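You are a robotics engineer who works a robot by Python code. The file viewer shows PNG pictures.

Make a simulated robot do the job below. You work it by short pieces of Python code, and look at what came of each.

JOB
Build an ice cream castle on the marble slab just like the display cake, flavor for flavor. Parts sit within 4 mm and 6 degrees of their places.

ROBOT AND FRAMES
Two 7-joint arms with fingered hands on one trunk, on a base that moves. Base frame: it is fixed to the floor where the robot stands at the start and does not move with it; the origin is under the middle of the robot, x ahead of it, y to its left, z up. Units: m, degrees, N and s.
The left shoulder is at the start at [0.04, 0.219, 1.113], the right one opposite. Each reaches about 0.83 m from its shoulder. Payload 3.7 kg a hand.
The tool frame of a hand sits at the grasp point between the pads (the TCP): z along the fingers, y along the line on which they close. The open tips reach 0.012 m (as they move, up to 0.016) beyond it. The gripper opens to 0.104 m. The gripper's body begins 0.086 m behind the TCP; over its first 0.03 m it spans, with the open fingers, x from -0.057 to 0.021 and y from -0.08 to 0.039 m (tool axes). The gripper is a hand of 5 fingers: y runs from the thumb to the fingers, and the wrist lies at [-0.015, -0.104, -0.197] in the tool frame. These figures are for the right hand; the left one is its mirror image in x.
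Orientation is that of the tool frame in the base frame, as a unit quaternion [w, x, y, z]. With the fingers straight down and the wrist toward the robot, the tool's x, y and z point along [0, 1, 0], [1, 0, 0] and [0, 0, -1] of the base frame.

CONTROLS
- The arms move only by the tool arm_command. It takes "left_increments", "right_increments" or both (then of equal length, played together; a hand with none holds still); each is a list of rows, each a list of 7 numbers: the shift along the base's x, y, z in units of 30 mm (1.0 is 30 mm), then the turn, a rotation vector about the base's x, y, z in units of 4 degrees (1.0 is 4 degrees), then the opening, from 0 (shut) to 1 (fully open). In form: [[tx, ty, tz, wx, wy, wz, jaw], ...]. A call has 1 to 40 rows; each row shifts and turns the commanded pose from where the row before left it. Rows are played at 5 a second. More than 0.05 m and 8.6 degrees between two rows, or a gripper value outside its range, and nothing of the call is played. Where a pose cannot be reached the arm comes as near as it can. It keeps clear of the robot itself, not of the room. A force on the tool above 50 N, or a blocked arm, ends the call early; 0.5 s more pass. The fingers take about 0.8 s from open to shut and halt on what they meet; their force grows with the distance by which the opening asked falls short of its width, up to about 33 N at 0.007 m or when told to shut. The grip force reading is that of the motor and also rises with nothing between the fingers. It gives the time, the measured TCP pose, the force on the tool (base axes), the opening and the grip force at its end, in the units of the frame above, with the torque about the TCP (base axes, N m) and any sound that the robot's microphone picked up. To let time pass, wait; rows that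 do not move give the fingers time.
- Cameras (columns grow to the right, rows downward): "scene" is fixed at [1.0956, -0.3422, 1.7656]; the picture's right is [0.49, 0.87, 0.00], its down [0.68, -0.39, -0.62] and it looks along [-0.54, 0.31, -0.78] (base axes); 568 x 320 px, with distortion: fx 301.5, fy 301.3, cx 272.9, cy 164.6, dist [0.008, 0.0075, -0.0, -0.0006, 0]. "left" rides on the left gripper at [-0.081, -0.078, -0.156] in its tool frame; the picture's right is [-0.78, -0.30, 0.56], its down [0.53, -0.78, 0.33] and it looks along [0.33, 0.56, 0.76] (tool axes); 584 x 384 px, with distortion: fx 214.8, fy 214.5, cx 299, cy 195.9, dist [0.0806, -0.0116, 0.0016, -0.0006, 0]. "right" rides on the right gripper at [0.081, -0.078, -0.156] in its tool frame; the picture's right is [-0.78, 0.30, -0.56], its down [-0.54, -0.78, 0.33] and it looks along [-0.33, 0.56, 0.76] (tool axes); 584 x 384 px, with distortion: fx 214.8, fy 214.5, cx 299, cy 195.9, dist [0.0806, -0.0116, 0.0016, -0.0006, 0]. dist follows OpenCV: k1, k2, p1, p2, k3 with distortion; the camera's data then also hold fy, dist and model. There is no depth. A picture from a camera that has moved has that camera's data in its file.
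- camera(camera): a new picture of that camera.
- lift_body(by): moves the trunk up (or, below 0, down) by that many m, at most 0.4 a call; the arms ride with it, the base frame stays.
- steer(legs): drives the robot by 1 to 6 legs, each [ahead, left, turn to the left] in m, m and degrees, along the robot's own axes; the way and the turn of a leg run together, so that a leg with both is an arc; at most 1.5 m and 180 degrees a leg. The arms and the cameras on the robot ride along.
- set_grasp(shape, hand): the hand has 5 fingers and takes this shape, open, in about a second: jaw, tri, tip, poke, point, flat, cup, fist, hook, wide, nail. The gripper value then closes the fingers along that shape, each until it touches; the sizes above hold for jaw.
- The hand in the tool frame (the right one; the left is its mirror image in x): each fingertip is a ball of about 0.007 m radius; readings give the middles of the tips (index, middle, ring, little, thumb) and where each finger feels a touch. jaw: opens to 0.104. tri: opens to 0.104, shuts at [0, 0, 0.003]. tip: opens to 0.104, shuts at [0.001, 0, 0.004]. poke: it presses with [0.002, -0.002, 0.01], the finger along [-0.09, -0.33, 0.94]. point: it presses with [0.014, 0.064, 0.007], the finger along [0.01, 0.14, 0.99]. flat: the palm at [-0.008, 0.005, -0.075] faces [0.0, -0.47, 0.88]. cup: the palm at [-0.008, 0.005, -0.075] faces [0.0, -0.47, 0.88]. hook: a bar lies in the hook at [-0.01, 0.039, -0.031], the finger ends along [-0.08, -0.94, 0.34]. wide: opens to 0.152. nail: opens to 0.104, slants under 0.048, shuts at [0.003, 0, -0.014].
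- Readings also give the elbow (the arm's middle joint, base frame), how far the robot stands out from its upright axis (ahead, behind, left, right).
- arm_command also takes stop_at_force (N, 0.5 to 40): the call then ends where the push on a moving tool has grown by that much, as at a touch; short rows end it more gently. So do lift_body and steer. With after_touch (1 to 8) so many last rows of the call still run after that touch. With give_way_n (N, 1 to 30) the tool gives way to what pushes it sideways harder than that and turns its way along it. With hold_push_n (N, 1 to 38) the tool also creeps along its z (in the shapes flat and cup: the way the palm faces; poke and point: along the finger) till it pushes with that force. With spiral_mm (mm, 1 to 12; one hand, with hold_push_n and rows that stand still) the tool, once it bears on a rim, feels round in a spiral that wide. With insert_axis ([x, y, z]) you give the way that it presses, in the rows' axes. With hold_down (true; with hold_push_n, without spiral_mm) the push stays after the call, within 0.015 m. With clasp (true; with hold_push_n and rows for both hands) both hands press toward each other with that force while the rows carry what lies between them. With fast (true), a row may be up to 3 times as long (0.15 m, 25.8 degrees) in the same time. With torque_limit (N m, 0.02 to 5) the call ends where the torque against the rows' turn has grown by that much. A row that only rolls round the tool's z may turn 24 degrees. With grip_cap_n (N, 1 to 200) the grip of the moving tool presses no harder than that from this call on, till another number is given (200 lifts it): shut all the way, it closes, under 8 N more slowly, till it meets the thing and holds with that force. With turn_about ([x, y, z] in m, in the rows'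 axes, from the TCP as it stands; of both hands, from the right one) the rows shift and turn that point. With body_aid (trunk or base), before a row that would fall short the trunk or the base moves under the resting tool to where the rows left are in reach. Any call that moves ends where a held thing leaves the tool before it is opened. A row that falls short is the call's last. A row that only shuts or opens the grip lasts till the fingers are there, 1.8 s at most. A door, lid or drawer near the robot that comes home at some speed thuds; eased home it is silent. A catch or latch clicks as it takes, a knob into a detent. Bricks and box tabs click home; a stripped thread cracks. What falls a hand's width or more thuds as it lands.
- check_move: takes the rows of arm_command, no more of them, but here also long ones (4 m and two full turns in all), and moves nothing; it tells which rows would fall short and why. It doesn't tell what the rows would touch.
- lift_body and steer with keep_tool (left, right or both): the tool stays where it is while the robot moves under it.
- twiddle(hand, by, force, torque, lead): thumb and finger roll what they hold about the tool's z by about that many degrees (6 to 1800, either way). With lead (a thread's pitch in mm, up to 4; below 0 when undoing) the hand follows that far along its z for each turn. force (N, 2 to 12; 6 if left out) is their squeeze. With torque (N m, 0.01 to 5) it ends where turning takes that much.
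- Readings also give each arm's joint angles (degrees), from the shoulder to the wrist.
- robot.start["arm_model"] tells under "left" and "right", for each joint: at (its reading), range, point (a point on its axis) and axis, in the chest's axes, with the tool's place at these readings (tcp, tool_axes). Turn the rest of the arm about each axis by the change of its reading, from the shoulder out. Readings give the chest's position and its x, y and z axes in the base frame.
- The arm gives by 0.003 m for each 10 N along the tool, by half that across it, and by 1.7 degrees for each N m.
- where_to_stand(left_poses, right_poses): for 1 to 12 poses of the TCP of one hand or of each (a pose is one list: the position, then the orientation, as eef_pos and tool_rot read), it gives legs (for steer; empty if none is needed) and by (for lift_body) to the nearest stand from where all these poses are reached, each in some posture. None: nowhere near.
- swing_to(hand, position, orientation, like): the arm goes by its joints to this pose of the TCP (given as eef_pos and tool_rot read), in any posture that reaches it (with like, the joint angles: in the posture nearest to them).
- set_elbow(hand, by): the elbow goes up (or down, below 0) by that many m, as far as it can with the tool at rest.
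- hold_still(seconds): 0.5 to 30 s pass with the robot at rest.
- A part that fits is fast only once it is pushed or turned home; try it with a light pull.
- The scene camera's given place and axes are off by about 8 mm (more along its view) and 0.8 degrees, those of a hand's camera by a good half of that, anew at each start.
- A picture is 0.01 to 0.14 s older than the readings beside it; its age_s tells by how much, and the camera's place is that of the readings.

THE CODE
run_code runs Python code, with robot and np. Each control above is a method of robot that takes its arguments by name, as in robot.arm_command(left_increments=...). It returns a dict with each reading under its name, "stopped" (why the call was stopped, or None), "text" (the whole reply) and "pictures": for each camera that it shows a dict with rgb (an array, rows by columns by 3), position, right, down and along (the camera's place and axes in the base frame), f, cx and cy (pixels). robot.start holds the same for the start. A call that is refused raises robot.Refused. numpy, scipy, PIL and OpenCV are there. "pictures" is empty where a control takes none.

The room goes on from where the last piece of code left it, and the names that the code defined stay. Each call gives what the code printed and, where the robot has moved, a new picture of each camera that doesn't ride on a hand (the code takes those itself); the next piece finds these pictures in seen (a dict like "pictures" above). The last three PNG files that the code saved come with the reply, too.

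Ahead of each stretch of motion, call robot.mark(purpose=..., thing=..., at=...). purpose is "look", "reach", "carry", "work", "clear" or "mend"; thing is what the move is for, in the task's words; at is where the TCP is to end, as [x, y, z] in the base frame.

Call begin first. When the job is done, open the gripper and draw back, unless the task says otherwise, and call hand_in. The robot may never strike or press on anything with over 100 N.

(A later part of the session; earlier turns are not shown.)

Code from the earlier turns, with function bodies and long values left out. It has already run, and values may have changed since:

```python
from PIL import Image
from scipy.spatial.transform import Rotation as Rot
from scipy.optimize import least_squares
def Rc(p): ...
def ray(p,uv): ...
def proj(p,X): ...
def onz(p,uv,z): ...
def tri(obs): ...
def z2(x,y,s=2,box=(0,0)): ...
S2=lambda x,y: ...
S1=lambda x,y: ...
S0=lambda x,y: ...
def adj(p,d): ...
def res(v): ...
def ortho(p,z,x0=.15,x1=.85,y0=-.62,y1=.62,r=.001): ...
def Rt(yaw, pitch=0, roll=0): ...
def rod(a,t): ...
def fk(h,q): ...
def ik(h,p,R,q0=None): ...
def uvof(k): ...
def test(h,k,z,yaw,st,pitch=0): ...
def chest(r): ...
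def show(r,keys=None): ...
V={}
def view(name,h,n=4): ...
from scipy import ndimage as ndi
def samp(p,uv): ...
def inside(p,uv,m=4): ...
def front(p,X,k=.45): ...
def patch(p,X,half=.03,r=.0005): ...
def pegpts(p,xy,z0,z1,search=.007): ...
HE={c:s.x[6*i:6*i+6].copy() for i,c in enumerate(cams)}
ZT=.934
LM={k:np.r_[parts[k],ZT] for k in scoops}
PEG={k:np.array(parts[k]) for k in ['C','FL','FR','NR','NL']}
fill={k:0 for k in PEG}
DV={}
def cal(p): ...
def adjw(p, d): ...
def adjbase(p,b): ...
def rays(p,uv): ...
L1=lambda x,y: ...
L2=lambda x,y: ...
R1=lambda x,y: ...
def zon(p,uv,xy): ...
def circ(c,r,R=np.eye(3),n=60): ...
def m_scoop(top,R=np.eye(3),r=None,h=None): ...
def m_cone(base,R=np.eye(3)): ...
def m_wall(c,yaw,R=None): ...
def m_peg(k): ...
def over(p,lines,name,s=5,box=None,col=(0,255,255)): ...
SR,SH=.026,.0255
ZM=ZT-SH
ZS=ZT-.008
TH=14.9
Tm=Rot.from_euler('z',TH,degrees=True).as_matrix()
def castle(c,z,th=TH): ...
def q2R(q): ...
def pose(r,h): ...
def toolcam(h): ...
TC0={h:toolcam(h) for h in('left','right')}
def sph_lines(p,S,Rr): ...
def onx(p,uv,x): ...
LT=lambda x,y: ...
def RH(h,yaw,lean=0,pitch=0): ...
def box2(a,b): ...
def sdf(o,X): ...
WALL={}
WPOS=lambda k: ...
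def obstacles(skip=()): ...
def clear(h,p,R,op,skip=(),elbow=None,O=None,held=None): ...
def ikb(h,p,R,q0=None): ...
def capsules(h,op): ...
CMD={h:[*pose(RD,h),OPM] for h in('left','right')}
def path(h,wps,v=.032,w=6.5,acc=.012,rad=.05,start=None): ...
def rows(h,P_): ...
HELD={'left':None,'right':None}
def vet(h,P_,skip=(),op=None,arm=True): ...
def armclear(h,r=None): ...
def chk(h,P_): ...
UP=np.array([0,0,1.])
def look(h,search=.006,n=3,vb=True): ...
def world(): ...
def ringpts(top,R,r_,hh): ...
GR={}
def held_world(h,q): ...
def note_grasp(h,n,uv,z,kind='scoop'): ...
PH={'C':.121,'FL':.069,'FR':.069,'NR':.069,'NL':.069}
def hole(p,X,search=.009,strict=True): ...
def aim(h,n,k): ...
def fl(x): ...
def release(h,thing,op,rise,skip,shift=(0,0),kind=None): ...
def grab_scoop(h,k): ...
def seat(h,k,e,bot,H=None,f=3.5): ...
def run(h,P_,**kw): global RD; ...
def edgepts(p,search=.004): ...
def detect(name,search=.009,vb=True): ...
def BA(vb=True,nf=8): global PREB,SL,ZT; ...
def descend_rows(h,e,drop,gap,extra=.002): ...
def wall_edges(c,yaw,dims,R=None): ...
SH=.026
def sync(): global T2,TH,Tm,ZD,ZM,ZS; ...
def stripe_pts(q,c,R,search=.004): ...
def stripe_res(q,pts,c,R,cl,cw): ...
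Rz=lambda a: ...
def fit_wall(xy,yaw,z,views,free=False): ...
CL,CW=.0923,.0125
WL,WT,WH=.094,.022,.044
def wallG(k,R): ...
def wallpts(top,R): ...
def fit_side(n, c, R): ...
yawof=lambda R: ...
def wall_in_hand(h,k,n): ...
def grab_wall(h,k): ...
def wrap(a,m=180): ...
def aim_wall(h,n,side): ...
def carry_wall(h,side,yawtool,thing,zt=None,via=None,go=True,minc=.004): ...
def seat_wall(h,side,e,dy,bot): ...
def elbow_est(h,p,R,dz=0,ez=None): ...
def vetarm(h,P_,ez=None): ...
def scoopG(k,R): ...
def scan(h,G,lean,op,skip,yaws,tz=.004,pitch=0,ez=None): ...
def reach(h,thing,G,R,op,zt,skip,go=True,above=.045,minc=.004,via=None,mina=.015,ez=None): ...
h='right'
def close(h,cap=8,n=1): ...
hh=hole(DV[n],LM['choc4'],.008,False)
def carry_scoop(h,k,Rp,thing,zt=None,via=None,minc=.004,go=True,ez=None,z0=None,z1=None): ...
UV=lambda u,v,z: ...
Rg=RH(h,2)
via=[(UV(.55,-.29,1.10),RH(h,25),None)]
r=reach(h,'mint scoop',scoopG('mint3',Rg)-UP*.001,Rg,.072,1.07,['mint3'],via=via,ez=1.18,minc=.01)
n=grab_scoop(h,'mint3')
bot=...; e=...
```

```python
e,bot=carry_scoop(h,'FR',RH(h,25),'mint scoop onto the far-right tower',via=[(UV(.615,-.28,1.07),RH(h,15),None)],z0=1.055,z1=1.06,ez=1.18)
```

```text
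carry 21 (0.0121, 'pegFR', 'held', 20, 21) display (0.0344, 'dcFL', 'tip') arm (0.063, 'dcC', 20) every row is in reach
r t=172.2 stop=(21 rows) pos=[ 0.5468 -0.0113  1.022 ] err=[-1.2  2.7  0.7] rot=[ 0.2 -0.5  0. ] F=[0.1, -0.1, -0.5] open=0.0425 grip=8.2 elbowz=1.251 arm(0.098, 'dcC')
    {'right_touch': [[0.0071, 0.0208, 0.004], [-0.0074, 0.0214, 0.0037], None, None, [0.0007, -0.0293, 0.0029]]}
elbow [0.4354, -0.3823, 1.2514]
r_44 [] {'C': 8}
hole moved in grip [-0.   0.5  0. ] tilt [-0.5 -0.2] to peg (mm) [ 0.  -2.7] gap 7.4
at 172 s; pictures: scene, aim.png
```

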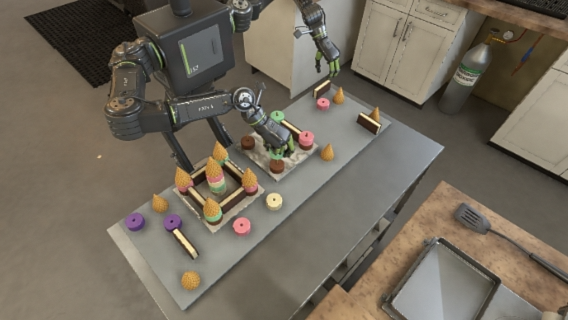

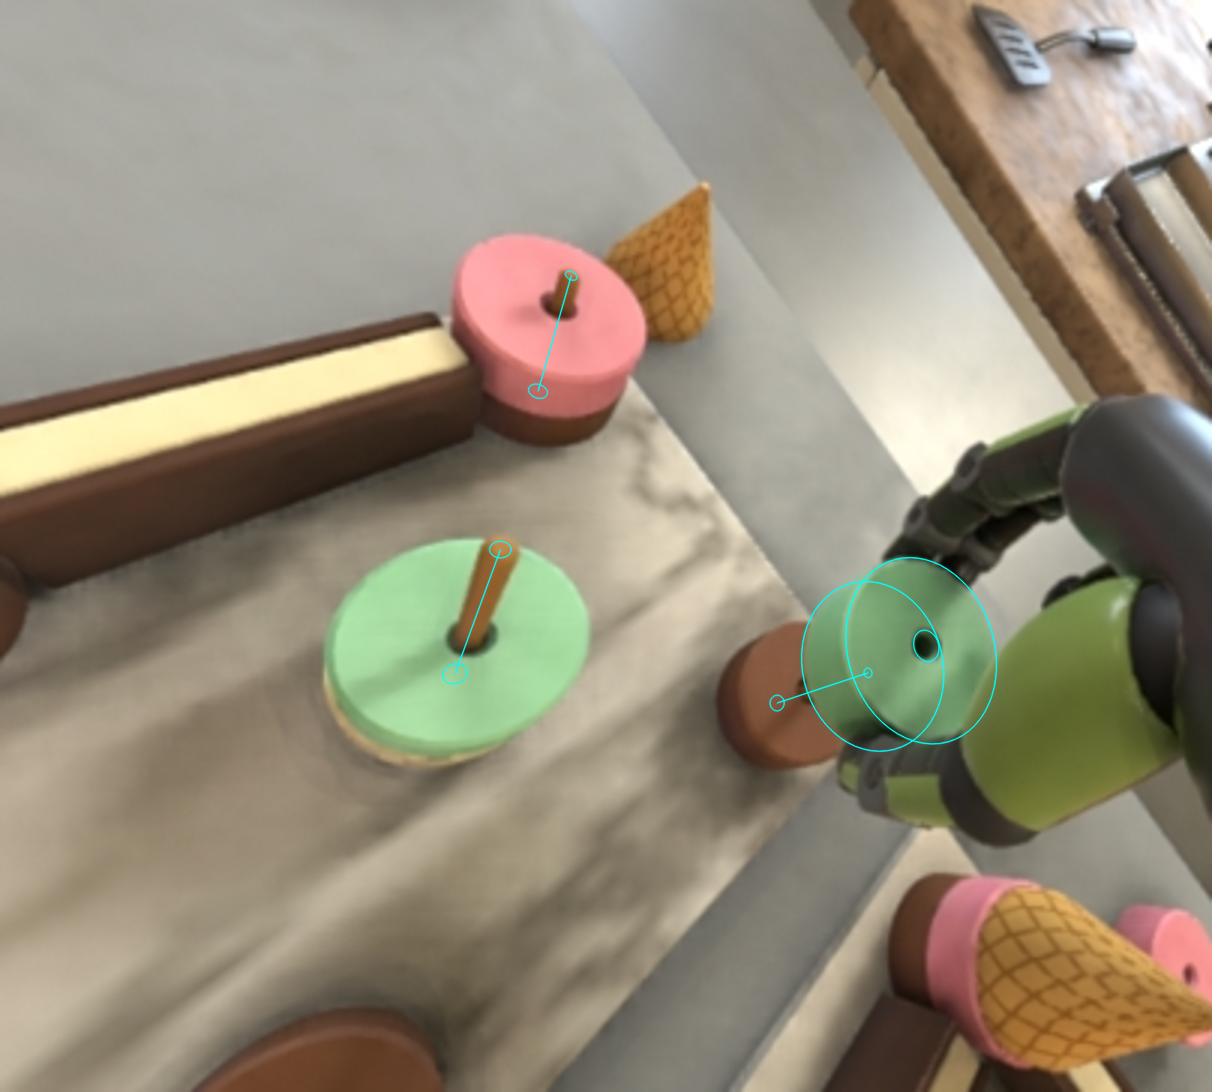

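```python
seat(h,'FR',e,bot)
release(h,'mint scoop',.072,.056,['towFR'])
Rg=RH(h,62); via=[(UV(.61,-.25,1.07),RH(h,42),None)]
r=reach(h,'strawberry scoop',scoopG('straw3',Rg),Rg,.07,1.04,['straw3'],via=via,ez=1.17,minc=.012); print(r['right_elbow'])
n=grab_scoop(h,'straw3')
carry_scoop(h,'NR',RH(h,48),'strawberry scoop onto the near-right tower',via=[(UV(.55,-.28,1.10),None,None)],z0=1.07,z1=1.085,ez=1.18,go=False)
```

```text
r t=175.9 stop=stopped in row 15 (right hand): the force on the tool changed by as much as(15 rows) pos=[ 0.549  -0.0155  0.9709] err=[ 1.8 -0.7  2.5] rot=[-0.1 -0.1  0. ] F=[0.5, 0.9, 1.2] open=0.0434 grip=7.9 elbowz=1.226 arm(0.061, 'dcC')
    {'right_touch': [[0.0074, 0.0215, 0.0037], [-0.0071, 0.0207, 0.0043], None, None, [0.0019, -0.0291, 0.003]]}
r_45 [] {'C': 9}
went 50.9 of 50.4 mm; left by picture -1.0
release vet (0.0182, 'pegFR', 'curl', 0, 5)
r t=178.1 stop=(6 rows) pos=[ 0.5467 -0.0158  1.0262] err=[-2.3 -0.3 -0.7] rot=[0.  0.1 0. ] F=[0.5, 0.3, -0.1] open=0.0768 grip=0.1 elbowz=1.253 arm(0.099, 'dcC')
reach 16 (0.0214, 'dcFL', 'tip', 4, 16) arm (0.06, 'dcFR', 15) every row is in reach
r t=181.5 stop=(16 rows) pos=[ 0.6849 -0.2171  0.9282] err=[ 0.2  0.  -1.5] rot=[ 0.3  0.3 -0.2] F=[-0.6, 0.7, 0.9] open=0.0737 grip=0.1 elbowz=1.161 arm(0.06, 'dcFR')
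[0.4128, -0.4484, 1.1608]
r_46 ['van2', 'straw3'] {}
mid in tool [ 0.0012 -0.0023  0.0035]
r t=183.2 stop=(1 rows) pos=[ 0.6841 -0.2166  0.9277] err=[-0.7  0.5 -0.9] rot=[ 0.1  0.1 -0.1] F=[0.8, 0.0, 1.3] open=0.0471 grip=7.3 elbowz=1.161 arm(0.059, 'dcFR')
    {'right_touch': [[0.0059, 0.0217, 0.0046], None, None, None, [-0.0011, -0.0293, 0.003]]}
r t=184.1 stop=(2 rows) pos=[ 0.6841 -0.2167  0.9277] err=[-0.4  0.2 -0.6] rot=[ 0.   0.1 -0. ] F=[-0.2, 0.2, -0.1] open=0.0426 grip=8.1 elbowz=1.161 arm(0.059, 'dcFR')
    {'right_touch': [[0.0064, 0.022, 0.0042], [-0.0084, 0.0218, 0.0038], None, None, [-0.0011, -0.0273, 0.0028]]}
   tips [[0.0094, 0.0271, 0.0035], [-0.0088, 0.0281, 0.0041], [0.0004, -0.0333, 0.0028]]
r_47 ['van2'] {}
held ref in tool [-0.0009 -0.0026 -0.0086]
carry 22 (0.012, 'pegNR', 'held', 21, 22) display (0.0298, 'dcFR', 'cam') arm (0.064, 'dcFR', 0) every row is in reach
at 184 s; pictures: scene, seat.png
```

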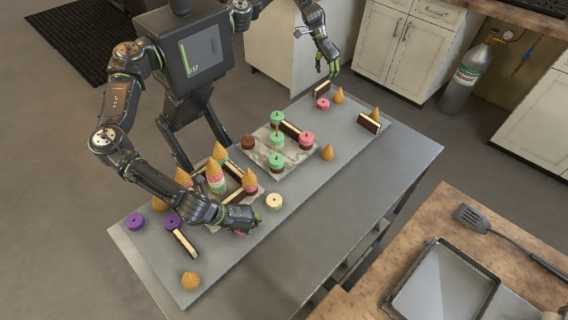

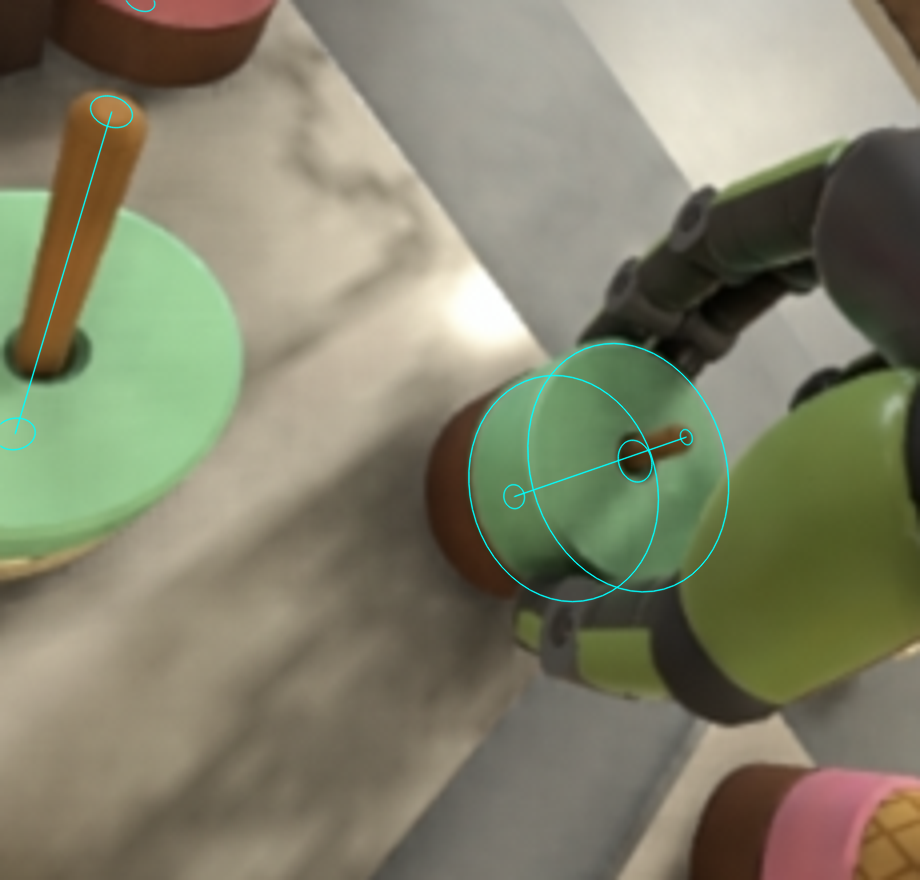

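```python
e,bot=carry_scoop(h,'NR',RH(h,48),'strawberry scoop onto the near-right tower',via=[(UV(.55,-.28,1.10),None,None)],z0=1.07,z1=1.085,ez=1.18)
```

```text
carry 22 (0.012, 'pegNR', 'held', 21, 22) display (0.0298, 'dcFR', 'cam') arm (0.064, 'dcFR', 0) every row is in reach
r t=189.2 stop=(22 rows) pos=[ 0.4    -0.0514  1.0219] err=[-1.  -0.8  0.2] rot=[-0.2  0.1  0.2] F=[-0.8, 0.2, -0.9] open=0.0428 grip=8.1 elbowz=1.245 arm(0.141, 'dcC')
    {'right_touch': [[0.0071, 0.0224, 0.0044], [-0.0076, 0.0221, 0.0038], None, None, [-0.001, -0.0275, 0.0033]]}
elbow [0.4192, -0.4385, 1.2452]
r_48 [] {'C': 6}
hole moved in grip [0.7 0.1 0. ] tilt [-0.1  0.5] to peg (mm) [-0.7  0.8] gap 8.7
at 189 s; pictures: scene, aim.png
```

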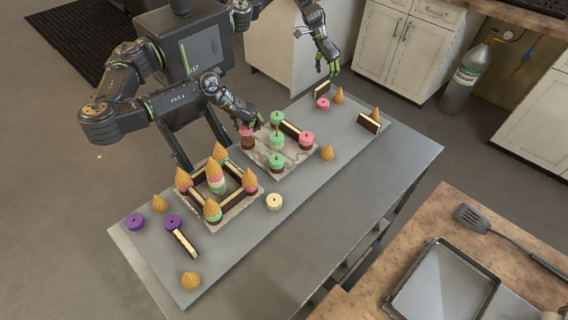

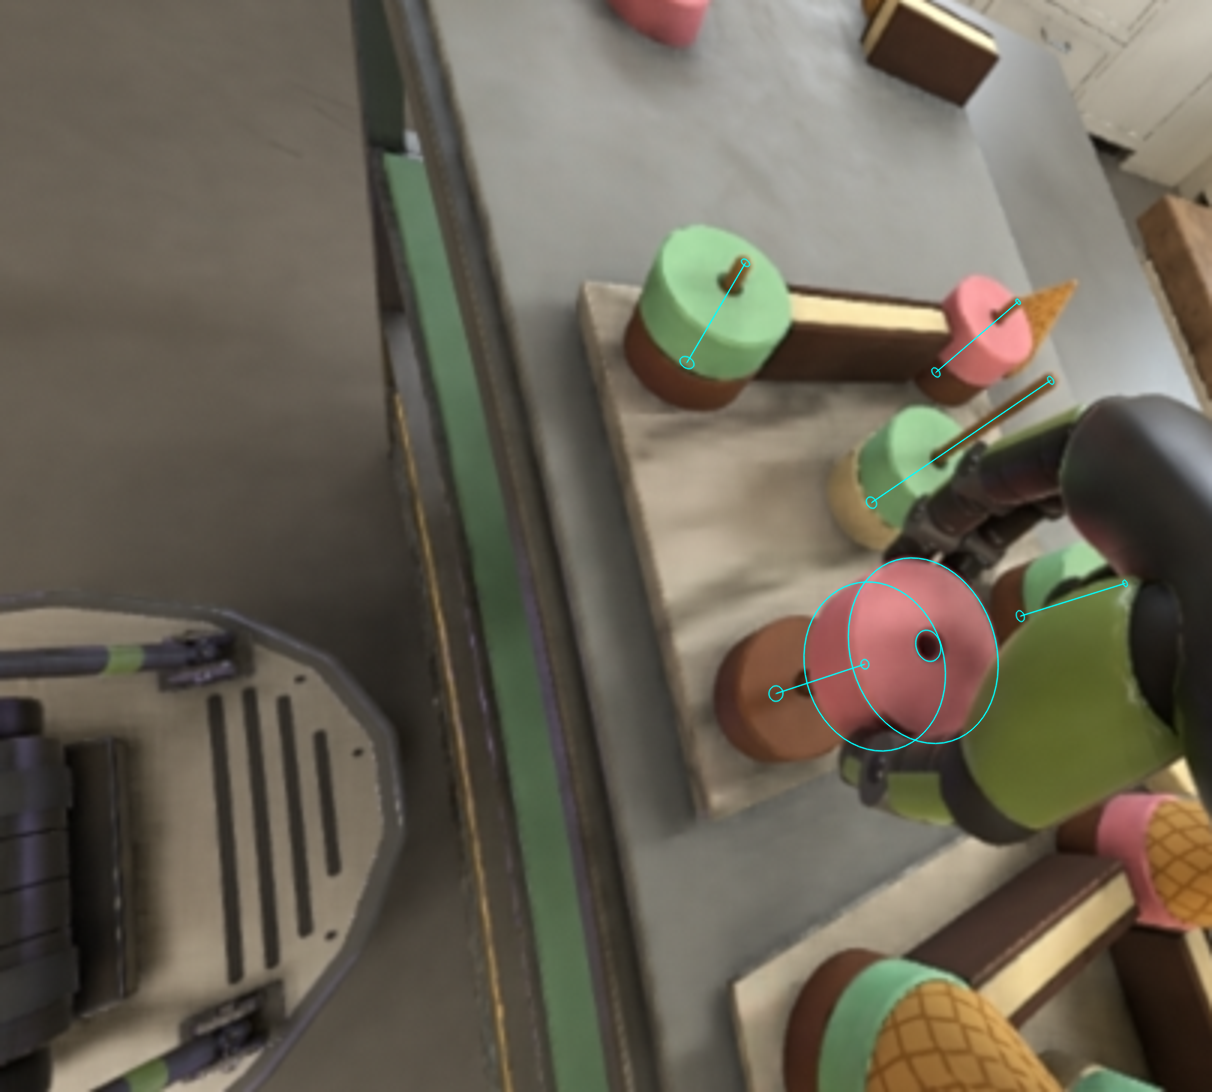

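```python
seat(h,'NR',e,bot)
x,cnt,rms=fit_wall(*WALL['wallD'],ZM+WH,[n_ for n_ in DV if n_[0] in 'rs']); print(x,cnt,rms); 
x2,cnt,rms=fit_wall(*WALL['wallD'],ZM+WH,['r_37','r_38','r_39']); print(x2,cnt,rms)
WALL['wallD']=(x[:2],x[2])
over(DV['r_39'],m_wall(np.r_[x[:2],ZM],x[2]),'w.png',6,(170,110,300,280))
for ln in (0,-8,-15):
    scan('right',np.r_[WPOS('R')[0],ZS+.032],ln,.034,[],[90],ez=1.17);scan('right',np.r_[WALL['wallD'][0],ZM+.032],ln,.042,['wallD'],[90],ez=1.17)
# finger profile while holding a wall
q=adj(TC0['left'],HE['left']); G5=lambda x,y:z2(x,y,5,(200,140))
for nm,uv in [('idx pip',(410,225)),('idx dip',(503,318)),('idx back of pip',(395,187)),('idx back of dip',(500,283)),('thumb ip',(545,625)),('thumb back',(540,675))]:
    print(nm,[onx(q,G5(*uv),xx) for xx in(-.009,-.016)])
```

```text
r t=192.7 stop=stopped in row 15 (right hand): the force on the tool changed by as much as(15 rows) pos=[ 0.4    -0.0488  0.972 ] err=[0.4 1.6 4.8] rot=[-0.1  0.   0.1] F=[-0.2, -1.6, 2.2] open=0.0431 grip=7.7 elbowz=1.217 arm(0.096, 'dcNL')
    {'right_touch': [[0.0064, 0.0203, 0.0037], [-0.0083, 0.0218, 0.0023], None, None, [0.0004, -0.0279, 0.0025]]}
r_49 [] {'C': 9}
went 49.8 of 51.7 mm; left by picture -0.9
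[ 0.6544 -0.385  14.4573  0.9557  0.0919  0.0124] [83 83 20  9] 1.04
[ 0.655  -0.385  14.6046  0.9546  0.0923  0.0125] [51 51  9  6] 0.18
right [] 90: 6 towC/fing a23 m44
right ['wallD'] 90: 39 dFR/fing a123 m18
right [] 90: 6 towC/fing a34 m37
right ['wallD'] 90: 38 dFR/fing a135 m25
right [] 90: 6 towC/fing a45 m31
right ['wallD'] 90: 38 dFR/fing a141 m32
idx pip [array([-0.009 ,  0.048 , -0.0167]), array([-0.016 ,  0.0361, -0.0299])]
idx dip [array([-0.009 ,  0.0359,  0.0079]), array([-0.016 ,  0.0252, -0.0077])]
idx back of pip [array([-0.009 ,  0.0573, -0.0175]), array([-0.016 ,  0.0445, -0.0307])]
idx back of dip [array([-0.009 ,  0.0469,  0.0126]), array([-0.016 ,  0.0351, -0.0034])]
thumb ip [array([-0.009 , -0.0292, -0.0161]), array([-0.016 , -0.0337, -0.0294])]
thumb back [array([-0.009 , -0.0368, -0.0221]), array([-0.016 , -0.0406, -0.0348])]
at 193 s; pictures: scene, seat.png, w.png
```

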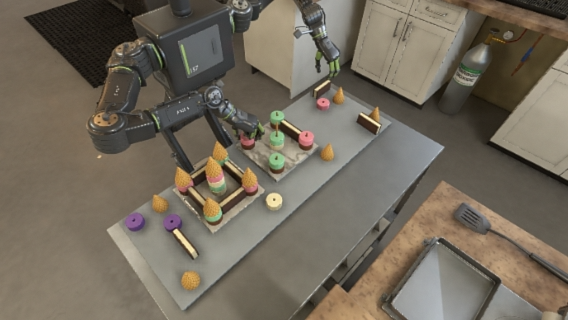

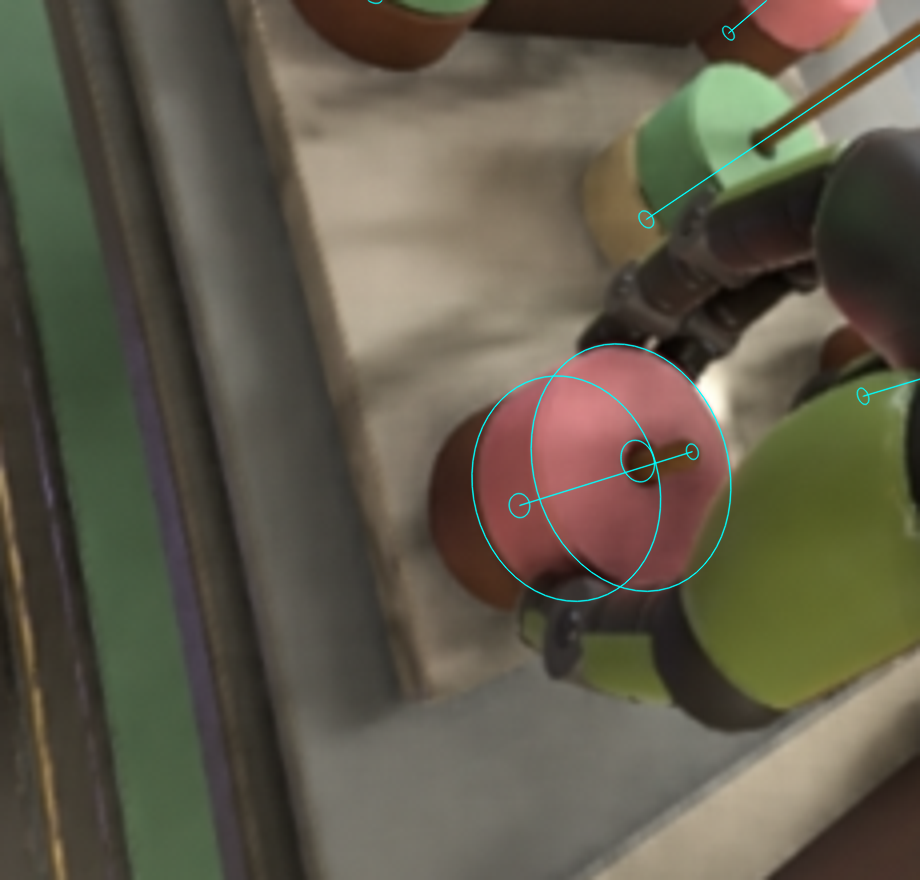

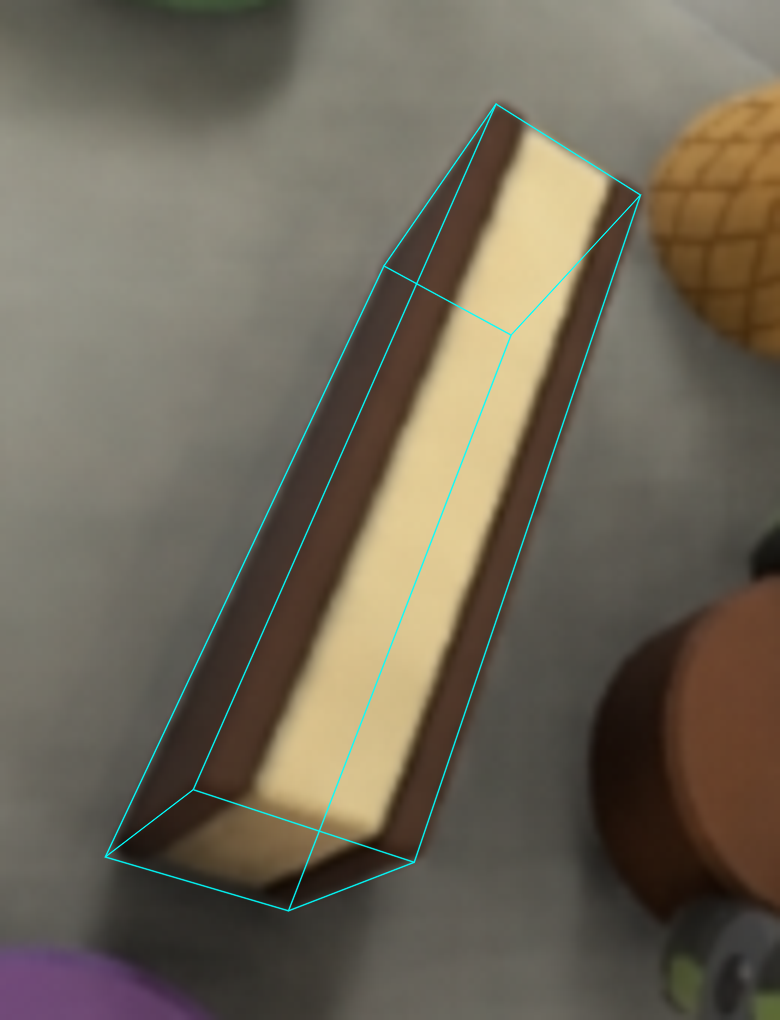

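```python
WALL['wallD']=(x2[:2],x2[2])
def wallG(k,R): return np.r_[WALL[k][0],ZM+WH-.0125]-R[:,2]*.004+R[:,1]*.001
release(h,'strawberry scoop',.072,.06,['towNR'])
Rg=RH(h,WALL['wallD'][1]+90-TH,-10)
via=[(UV(.41,-.28,1.145),RH(h,60,-3),.06),(UV(.47,-.42,1.15),RH(h,75,-7),.05)]
r=reach(h,'sandwich wall',wallG('wallD',Rg),Rg,.044,1.08,['wallD'],via=via,ez=1.18,minc=.012); print(r['right_elbow'],r['right_joint angles'])
n=grab_wall(h,'wallD')
```

```text
release vet (0.0149, 'pegNR', 'curl', 0, 5)
r t=195.8 stop=(6 rows) pos=[ 0.4002 -0.0505  1.0318] err=[ 0.2 -1.7 -0.2] rot=[-0.1  0.   0. ] F=[-0.5, -0.5, -0.3] open=0.0737 grip=0.1 elbowz=1.250 arm(0.148, 'dcC')
reach 23 (0.0332, 'dcNL', 'tip', 4, 23) arm (0.101, 'dcNR', 0) every row is in reach
r t=201.2 stop=(23 rows) pos=[ 0.6556 -0.385   0.945 ] err=[ 1.5 -0.8 -1.1] rot=[ 0.1 -0.1  0.1] F=[0.5, -0.7, -0.3] open=0.0455 grip=0.1 elbowz=1.180 arm(0.147, 'cone5')
[0.3727, -0.5139, 1.1803] [81.3, 58.3, -88.6, 52.2, 128.8, -80.0, -105.9]
r_50 ['pur1'] {}
before [-0.0005  0.0865] 27 in tool [ 0.001  -0.0007  0.0049]
r t=202.7 stop=(1 rows) pos=[ 0.6553 -0.3845  0.945 ] err=[ 0.1  0.3 -0.3] rot=[ 0.1 -0.   0. ] F=[-0.9, -0.7, -0.9] open=0.0186 grip=7.9 elbowz=1.179 arm(0.147, 'cone5')
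    {'right_touch': [[0.0091, 0.0098, 0.0038], [-0.0092, 0.0101, 0.0045], None, None, [0.0005, -0.013, 0.0023]]}
   tips [[0.0089, 0.0164, 0.0041], [-0.0094, 0.0164, 0.0039], [-0.0002, -0.019, 0.0032]]
r_51 ['pur1'] {}
pushed [0.    0.864] 25
held ref in tool [-0.0013 -0.0003 -0.0088]
at 203 s; pictures: scene, grab.png
```

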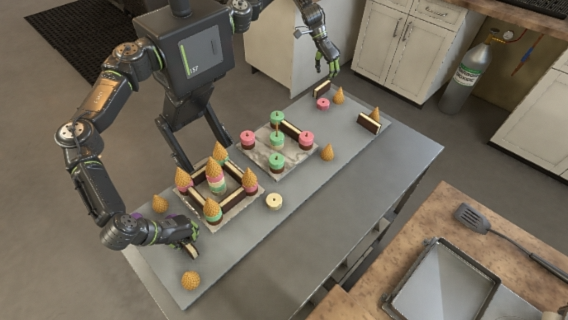

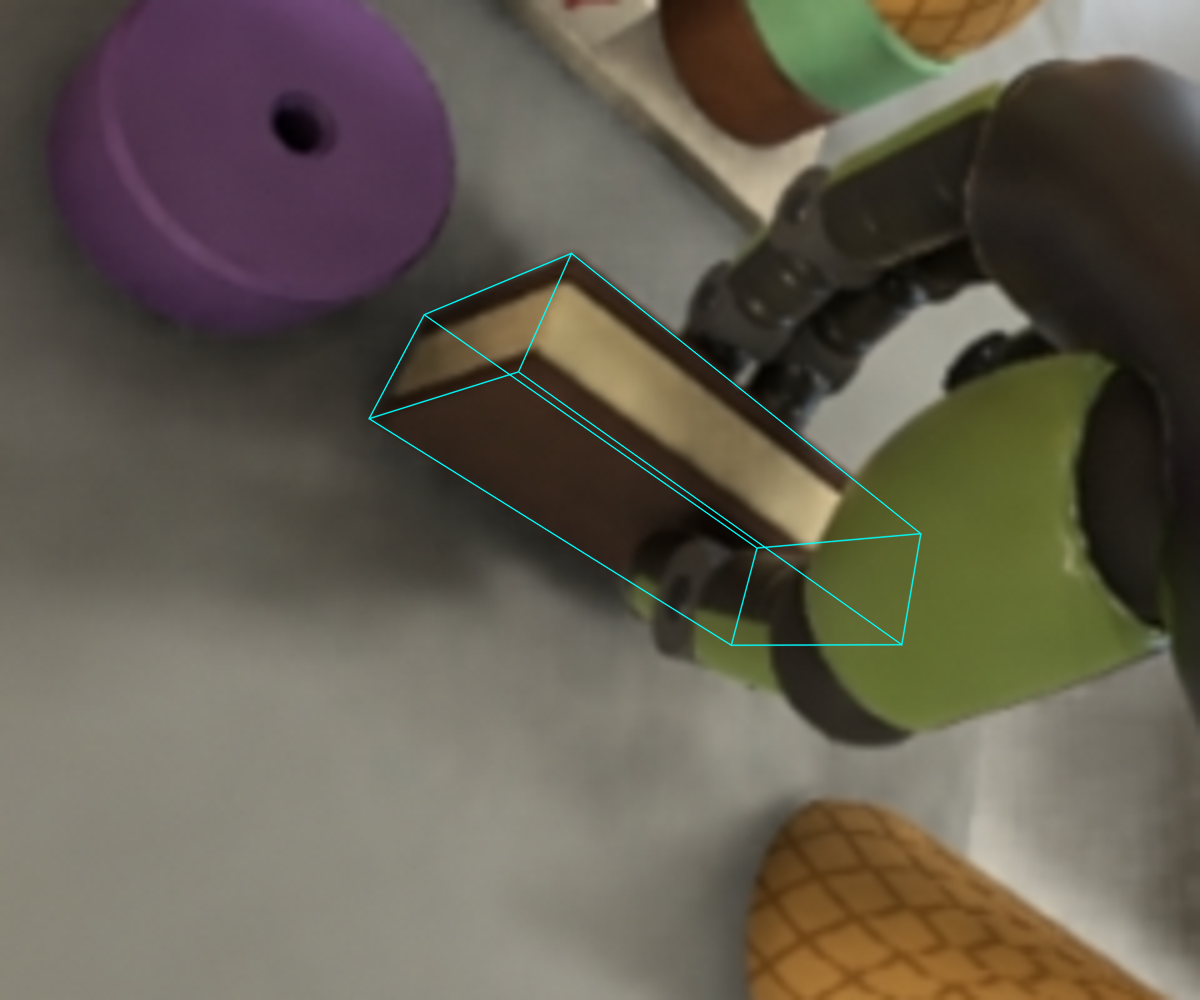

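```python
def carry_wall(h,side,yawtool,thing,zt=None,via=None,go=True,minc=.004,z0=None,z1=None,ez=None):
    g=GR[h]; xy,yw=WPOS(side); R0_=CMD[h][1]
    dyaw=(yw-g['yaw']); cur=np.degrees(np.arctan2(R0_[1,1],R0_[0,1])); dyaw=wrap(dyaw-(TH+yawtool-cur))+(TH+yawtool-cur)
    Rp=Rz(dyaw)@R0_; T=np.r_[xy,ZS+2*SH+.008+WH]-Rp@g['tool']; p0=CMD[h][0]; zt=max(zt or 0,T[2]+.022)
    via=[(p,Rz(dyaw*f)@R0_,None) for p,f in (via or [])]
    P_=path(h,[(np.r_[p0[:2],z0 or zt],None,None)]+via+[(np.r_[T[:2],z1 or zt],Rp,None),(T,None,None)],v=.028,acc=.008,rad=.045)
    O={j:o for j,o in obstacles().items() if j[0]=='d' or j.startswith(('peg','cone','cap'))}; cd=min(clear(h,p,R,.022,O=O,held=HELD[h]) for p,R,o in P_)
    c=vet(h,P_,['mat'],op=.022); a=vetarm(h,P_,ez); ck=chk(h,P_).split('\n')[0]; print('carry',len(P_),'turn %.0f'%dyaw,c,'tall things',cd,'arm',a,ck)
    if not go: return
    assert c[0]>minc and cd[0]>.012 and a[0]>.015 and ck.startswith('every row'),'not safe'
    robot.mark(purpose='carry',thing=thing,at=fl(T-UP*(2*SH+.008)))
    r=run(h,P_); print(r[h+'_elbow']); n=look(h); BA(False); sync(); return aim_wall(h,n,side)
e,dy,bot=carry_wall(h,'R',90,'sandwich wall between the right towers',via=[(UV(.51,-.43,1.16),.3),(UV(.475,-.28,1.16),.7)],z0=1.09,z1=1.10,ez=1.18)
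```

```text
carry 26 turn -1 (0.0082, 'towFR', 'held', 25, 26) tall things (0.0249, 'pegFR', 'held') arm (0.072, 'dcC', 25) every row is in reach
r t=209.2 stop=(26 rows) pos=[ 0.4718 -0.0347  1.0233] err=[-1.6 -0.4  0.4] rot=[-0.  -0.1 -0.1] F=[-0.3, -0.2, 0.1] open=0.0186 grip=7.8 elbowz=1.238 arm(0.092, 'dcC')
    {'right_touch': [[0.0085, 0.0104, 0.0024], [-0.0095, 0.0101, 0.0039], None, None, [0.0002, -0.0121, 0.0028]]}
[0.425, -0.4287, 1.2375]
r_52 ['straw1'] {'C': 3}
moved in grip [ 0.001  -3.4911] 25 tilt [-0.2  0.1] to place (mm, along/across) [ 2.  -1.3] yaw 3.6 height 61.6
at 209 s; pictures: scene, aim.png
```

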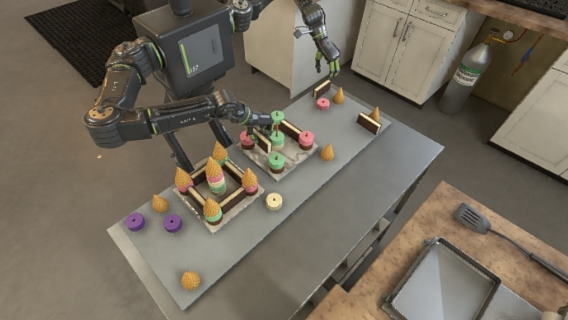

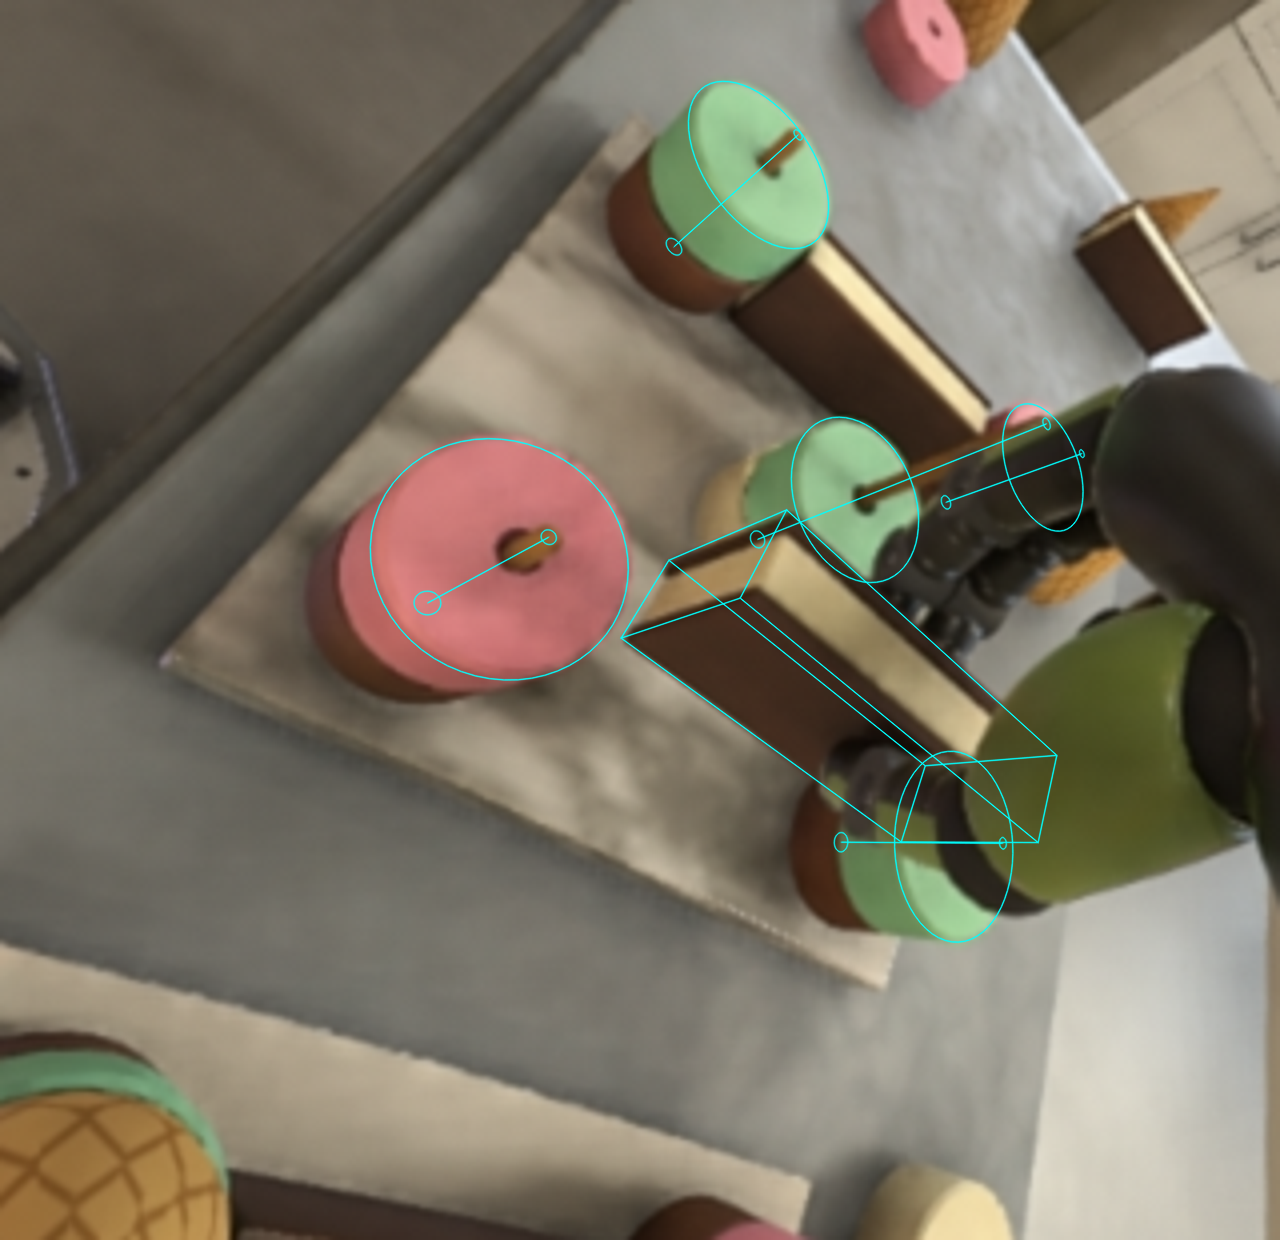

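```python
def wall_segs(q,c,R):
    # c: middle of the top; returns segments (A,B,outward normal,kind) in wall axes for the visible end and side
    v=R.T@(q['position']-c); sx=np.sign(v[0]); sy=np.sign(v[1]); l=WL/2; t=WT/2; w=CW/2; cl=CL/2
    S=[([sx*(cl-.003),w,0],[-sx*.02,w,0],[0,1,0],'cream'),([sx*(cl-.003),-w,0],[-sx*.02,-w,0],[0,-1,0],'cream'),
       ([sx*cl,-sy*w,-.004],[sx*cl,-sy*w,-WH+.006],[0,-sy,0],'cream'),([sx*l,sy*w,-.004],[sx*l,sy*w,-WH+.006],[0,sy,0],'cream'),
       ([sx*(l-.003),-sy*t,0],[sx*.012,-sy*t,0],[0,-sy,0],'out'),([sx*l,-sy*t,-.004],[sx*l,-sy*t,-WH+.003],[0,-sy,0],'out'),
       ([sx*(l-.003),sy*t,-WH],[-sx*.002,sy*t,-WH],[0,0,-1],'out'),([sx*l,-t+.002,-WH],[sx*l,t-.002,-WH],[0,0,-1],'any')]
    return S
def seg_meas(q,c,R,S,search=3.):
    out=[]; t=np.arange(-6,6.01,.2)
    for si,(A,B,nn,kind) in enumerate(S):
        A,B,nn=map(np.array,(A,B,nn)); k_=max(3,int(np.linalg.norm(B-A)/.003))
        for f_ in np.linspace(0,1,k_):
            Xl=A+(B-A)*f_; u=proj(q,[c+R@Xl,c+R@(Xl+(B-A)*.01),c+R@(Xl+nn*.001)]); d=u[1]-u[0]; d/=np.linalg.norm(d); m=np.array([-d[1],d[0]]); m*=np.sign(m@(u[2]-u[0]))
            I=samp(q,u[0]+t[:,None]*m); g=I.mean(1); dg=ndi.gaussian_filter1d(g,2.5,order=1)*(-1 if kind=='cream' else 1)
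            if kind=='any': dg=np.linalg.norm(ndi.gaussian_filter1d(I,2.5,axis=0,order=1),axis=1)/1.7
            k=np.where(abs(t)<=search,dg,-9).argmax()
            if abs(t[k])>search-.25 or dg[k]<1.5: continue
            w=np.clip(dg[max(k-6,0):k+7]-dg[k]*.5,0,None); cc=(w*t[max(k-6,0):k+7]).sum()/w.sum(); out.append((si,Xl,u[0]+cc*m,m,cc))
    return out
def wall6(n,c,R,bias=None):
    q=dict(DV[n],rgb=V[n]['rgb']); S=wall_segs(q,c,R); x=np.zeros(6); piv=np.array([0,0,-.0125])
    def ps(y):
        R2=R@Rot.from_rotvec(y[3:],degrees=True).as_matrix(); return c+R@(piv+y[:3]/1000)-R2@piv,R2
    for it in range(4):
        ms=seg_meas(q,*ps(x),S,4. if it<2 else 2.); Xl=np.array([m[1] for m in ms]); U=np.array([m[2] for m in ms]); Mn=np.array([m[3] for m in ms]); si=np.array([m[0] for m in ms])
        def f(y):
            c2,R2=ps(y); return np.r_[(((U-proj(q,c2+Xl@R2.T))*Mn).sum(1)-(0 if bias is None else bias[si]))/.35,y/[1.,1.,.8,3,4,4]]
        so=least_squares(f,x,loss='cauchy'); x=so.x
    sd=np.sqrt(np.diag(np.linalg.inv(so.jac.T@so.jac)))
    print('wall fit shift/turn',x.round(1),'+-',sd.round(1),np.bincount(si,minlength=8),'rms',np.sqrt(np.mean(so.fun**2)).round(2)); return ps(x)
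def wall_bias(h):
    n0=GR[h]['view']; q=dict(DV[n0],rgb=V[n0]['rgb']); c,_=held_world(h,q); R=Rz(GR[h]['yaw']); ms=seg_meas(q,c,R,wall_segs(q,c,R),2.)
    return np.array([np.median([m[4] for m in ms if m[0]==i] or [0]) for i in range(8)])
n='r_52'; b=wall_bias(h); print(b); X,M=held_world(h,DV[n]); Rw=M@Rz(GR[h]['yaw'])
c,R=wall6(n,X,Rw,b); c0,R0w=wall6(n,X,Rw)
box=(215,170,345,280)
a1=over(DV[n],m_wall(X-Rw[:,2]*WH,0,Rw),None,6,box); a2=over(DV[n],m_wall(c-R[:,2]*WH,0,R),None,6,box); Image.fromarray(np.hstack([a1,a2])).save('w.png')
print('tilt',np.degrees(R[:2,2]),'yaw',yawof(R),TH)
```

```text
[ 0.0779  0.0948 -0.2993  1.0838  0.3738 -0.3158  0.3049 -1.1151]
wall fit shift/turn [ 0.4  0.9  0.1  0.2  0.9 -2.8] +- [0.2 0.3 0.5 0.2 0.3 0.2] [21 20 11 11  6 12 15  4] rms 0.46
wall fit shift/turn [ 0.  -0.1  1.7  0.3  1.  -2.8] +- [0.3 0.4 0.6 0.2 0.4 0.3] [21 20 11 11  6 12 15  4] rms 0.92
tilt [0.7576 0.0977] yaw 11.699590752475507 14.632231687893116
at 209 s; pictures: w.png
```

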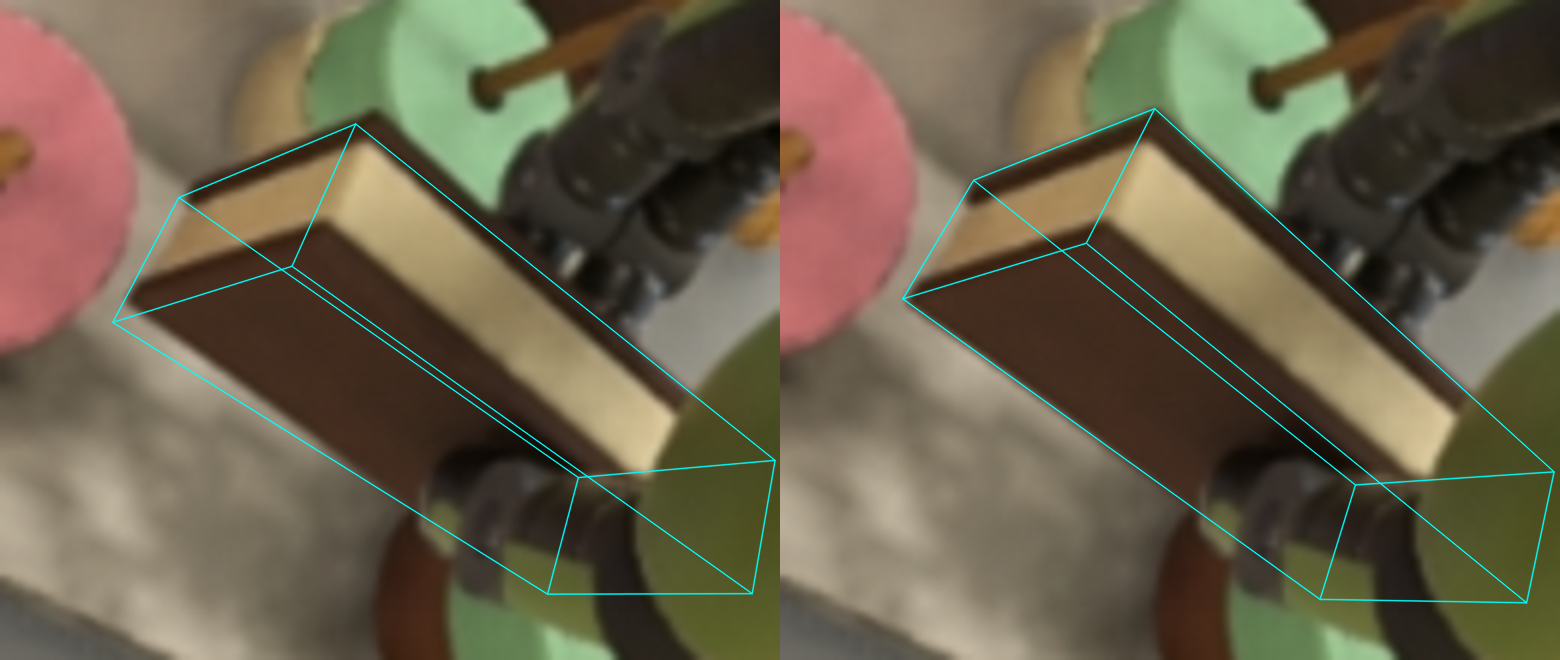

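```python
def aim_wall(h,n,side):
    X,M=held_world(h,DV[n]); c,R=wall6(n,X,M@Rz(GR[h]['yaw']),wall_bias(h)); xy,yw=WPOS(side); bot=c-R[:,2]*WH; mid=c-R[:,2]*WH*.7
    e=xy-mid[:2]; dy=wrap(yw-yawof(R))
    print('tilt',np.degrees(R[:2,2]).round(1),'to place (mm, along/across)',(Rz(yw)[:2,:2].T@e*1000).round(1),'yaw %.1f'%dy,'height %.1f'%((bot[2]-ZS)*1000))
    M_=m_wall(bot,0,R)+sum([m_scoop(np.r_[PEG[j],ZS+fill[j]])[:1]+m_peg(j) for j in PEG if fill[j]],[])
    over(DV[n],M_,'aim.png',4,(200,60,520,370) if h=='left' else (80,60,400,370))
    return e,dy,bot
e,dy,bot=aim_wall(h,n,'R')
e,dy,bot=seat_wall(h,'R',e,dy,bot)
```

```text
wall fit shift/turn [ 0.4  0.9  0.1  0.2  0.9 -2.8] +- [0.2 0.3 0.5 0.2 0.3 0.2] [21 20 11 11  6 12 15  4] rms 0.46
tilt [0.8 0.1] to place (mm, along/across) [ 1.9 -1.4] yaw 2.9 height 61.7
r t=213.5 stop=stopped in row 19 (right hand): the force on the tool changed by as much as(19 rows) pos=[ 0.4741 -0.034   0.9613] err=[-0.4  1.4  2.8] rot=[-0.1 -0.1 -0.2] F=[0.3, 0.0, 0.5] open=0.0198 grip=8.2 elbowz=1.205 arm(0.042, 'dcC')
    {'right_touch': [[0.0092, 0.0094, 0.0034], [-0.0081, 0.0102, 0.0039], None, None, [0.0005, -0.0129, 0.0038]]}
r_53 ['straw1'] {}
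went 61.9 of 61.7
wall fit shift/turn [ 0.1  0.1  0.7  1.1 -0.6 -2.5] +- [0.3 0.4 0.7 0.2 0.8 0.5] [21 20  0  5  7  0 15  1] rms 0.3
tilt [-0.2 -1. ] to place (mm, along/across) [-0.3  1.3] yaw -0.2 height -0.3
at 214 s; pictures: scene, aim.png
```

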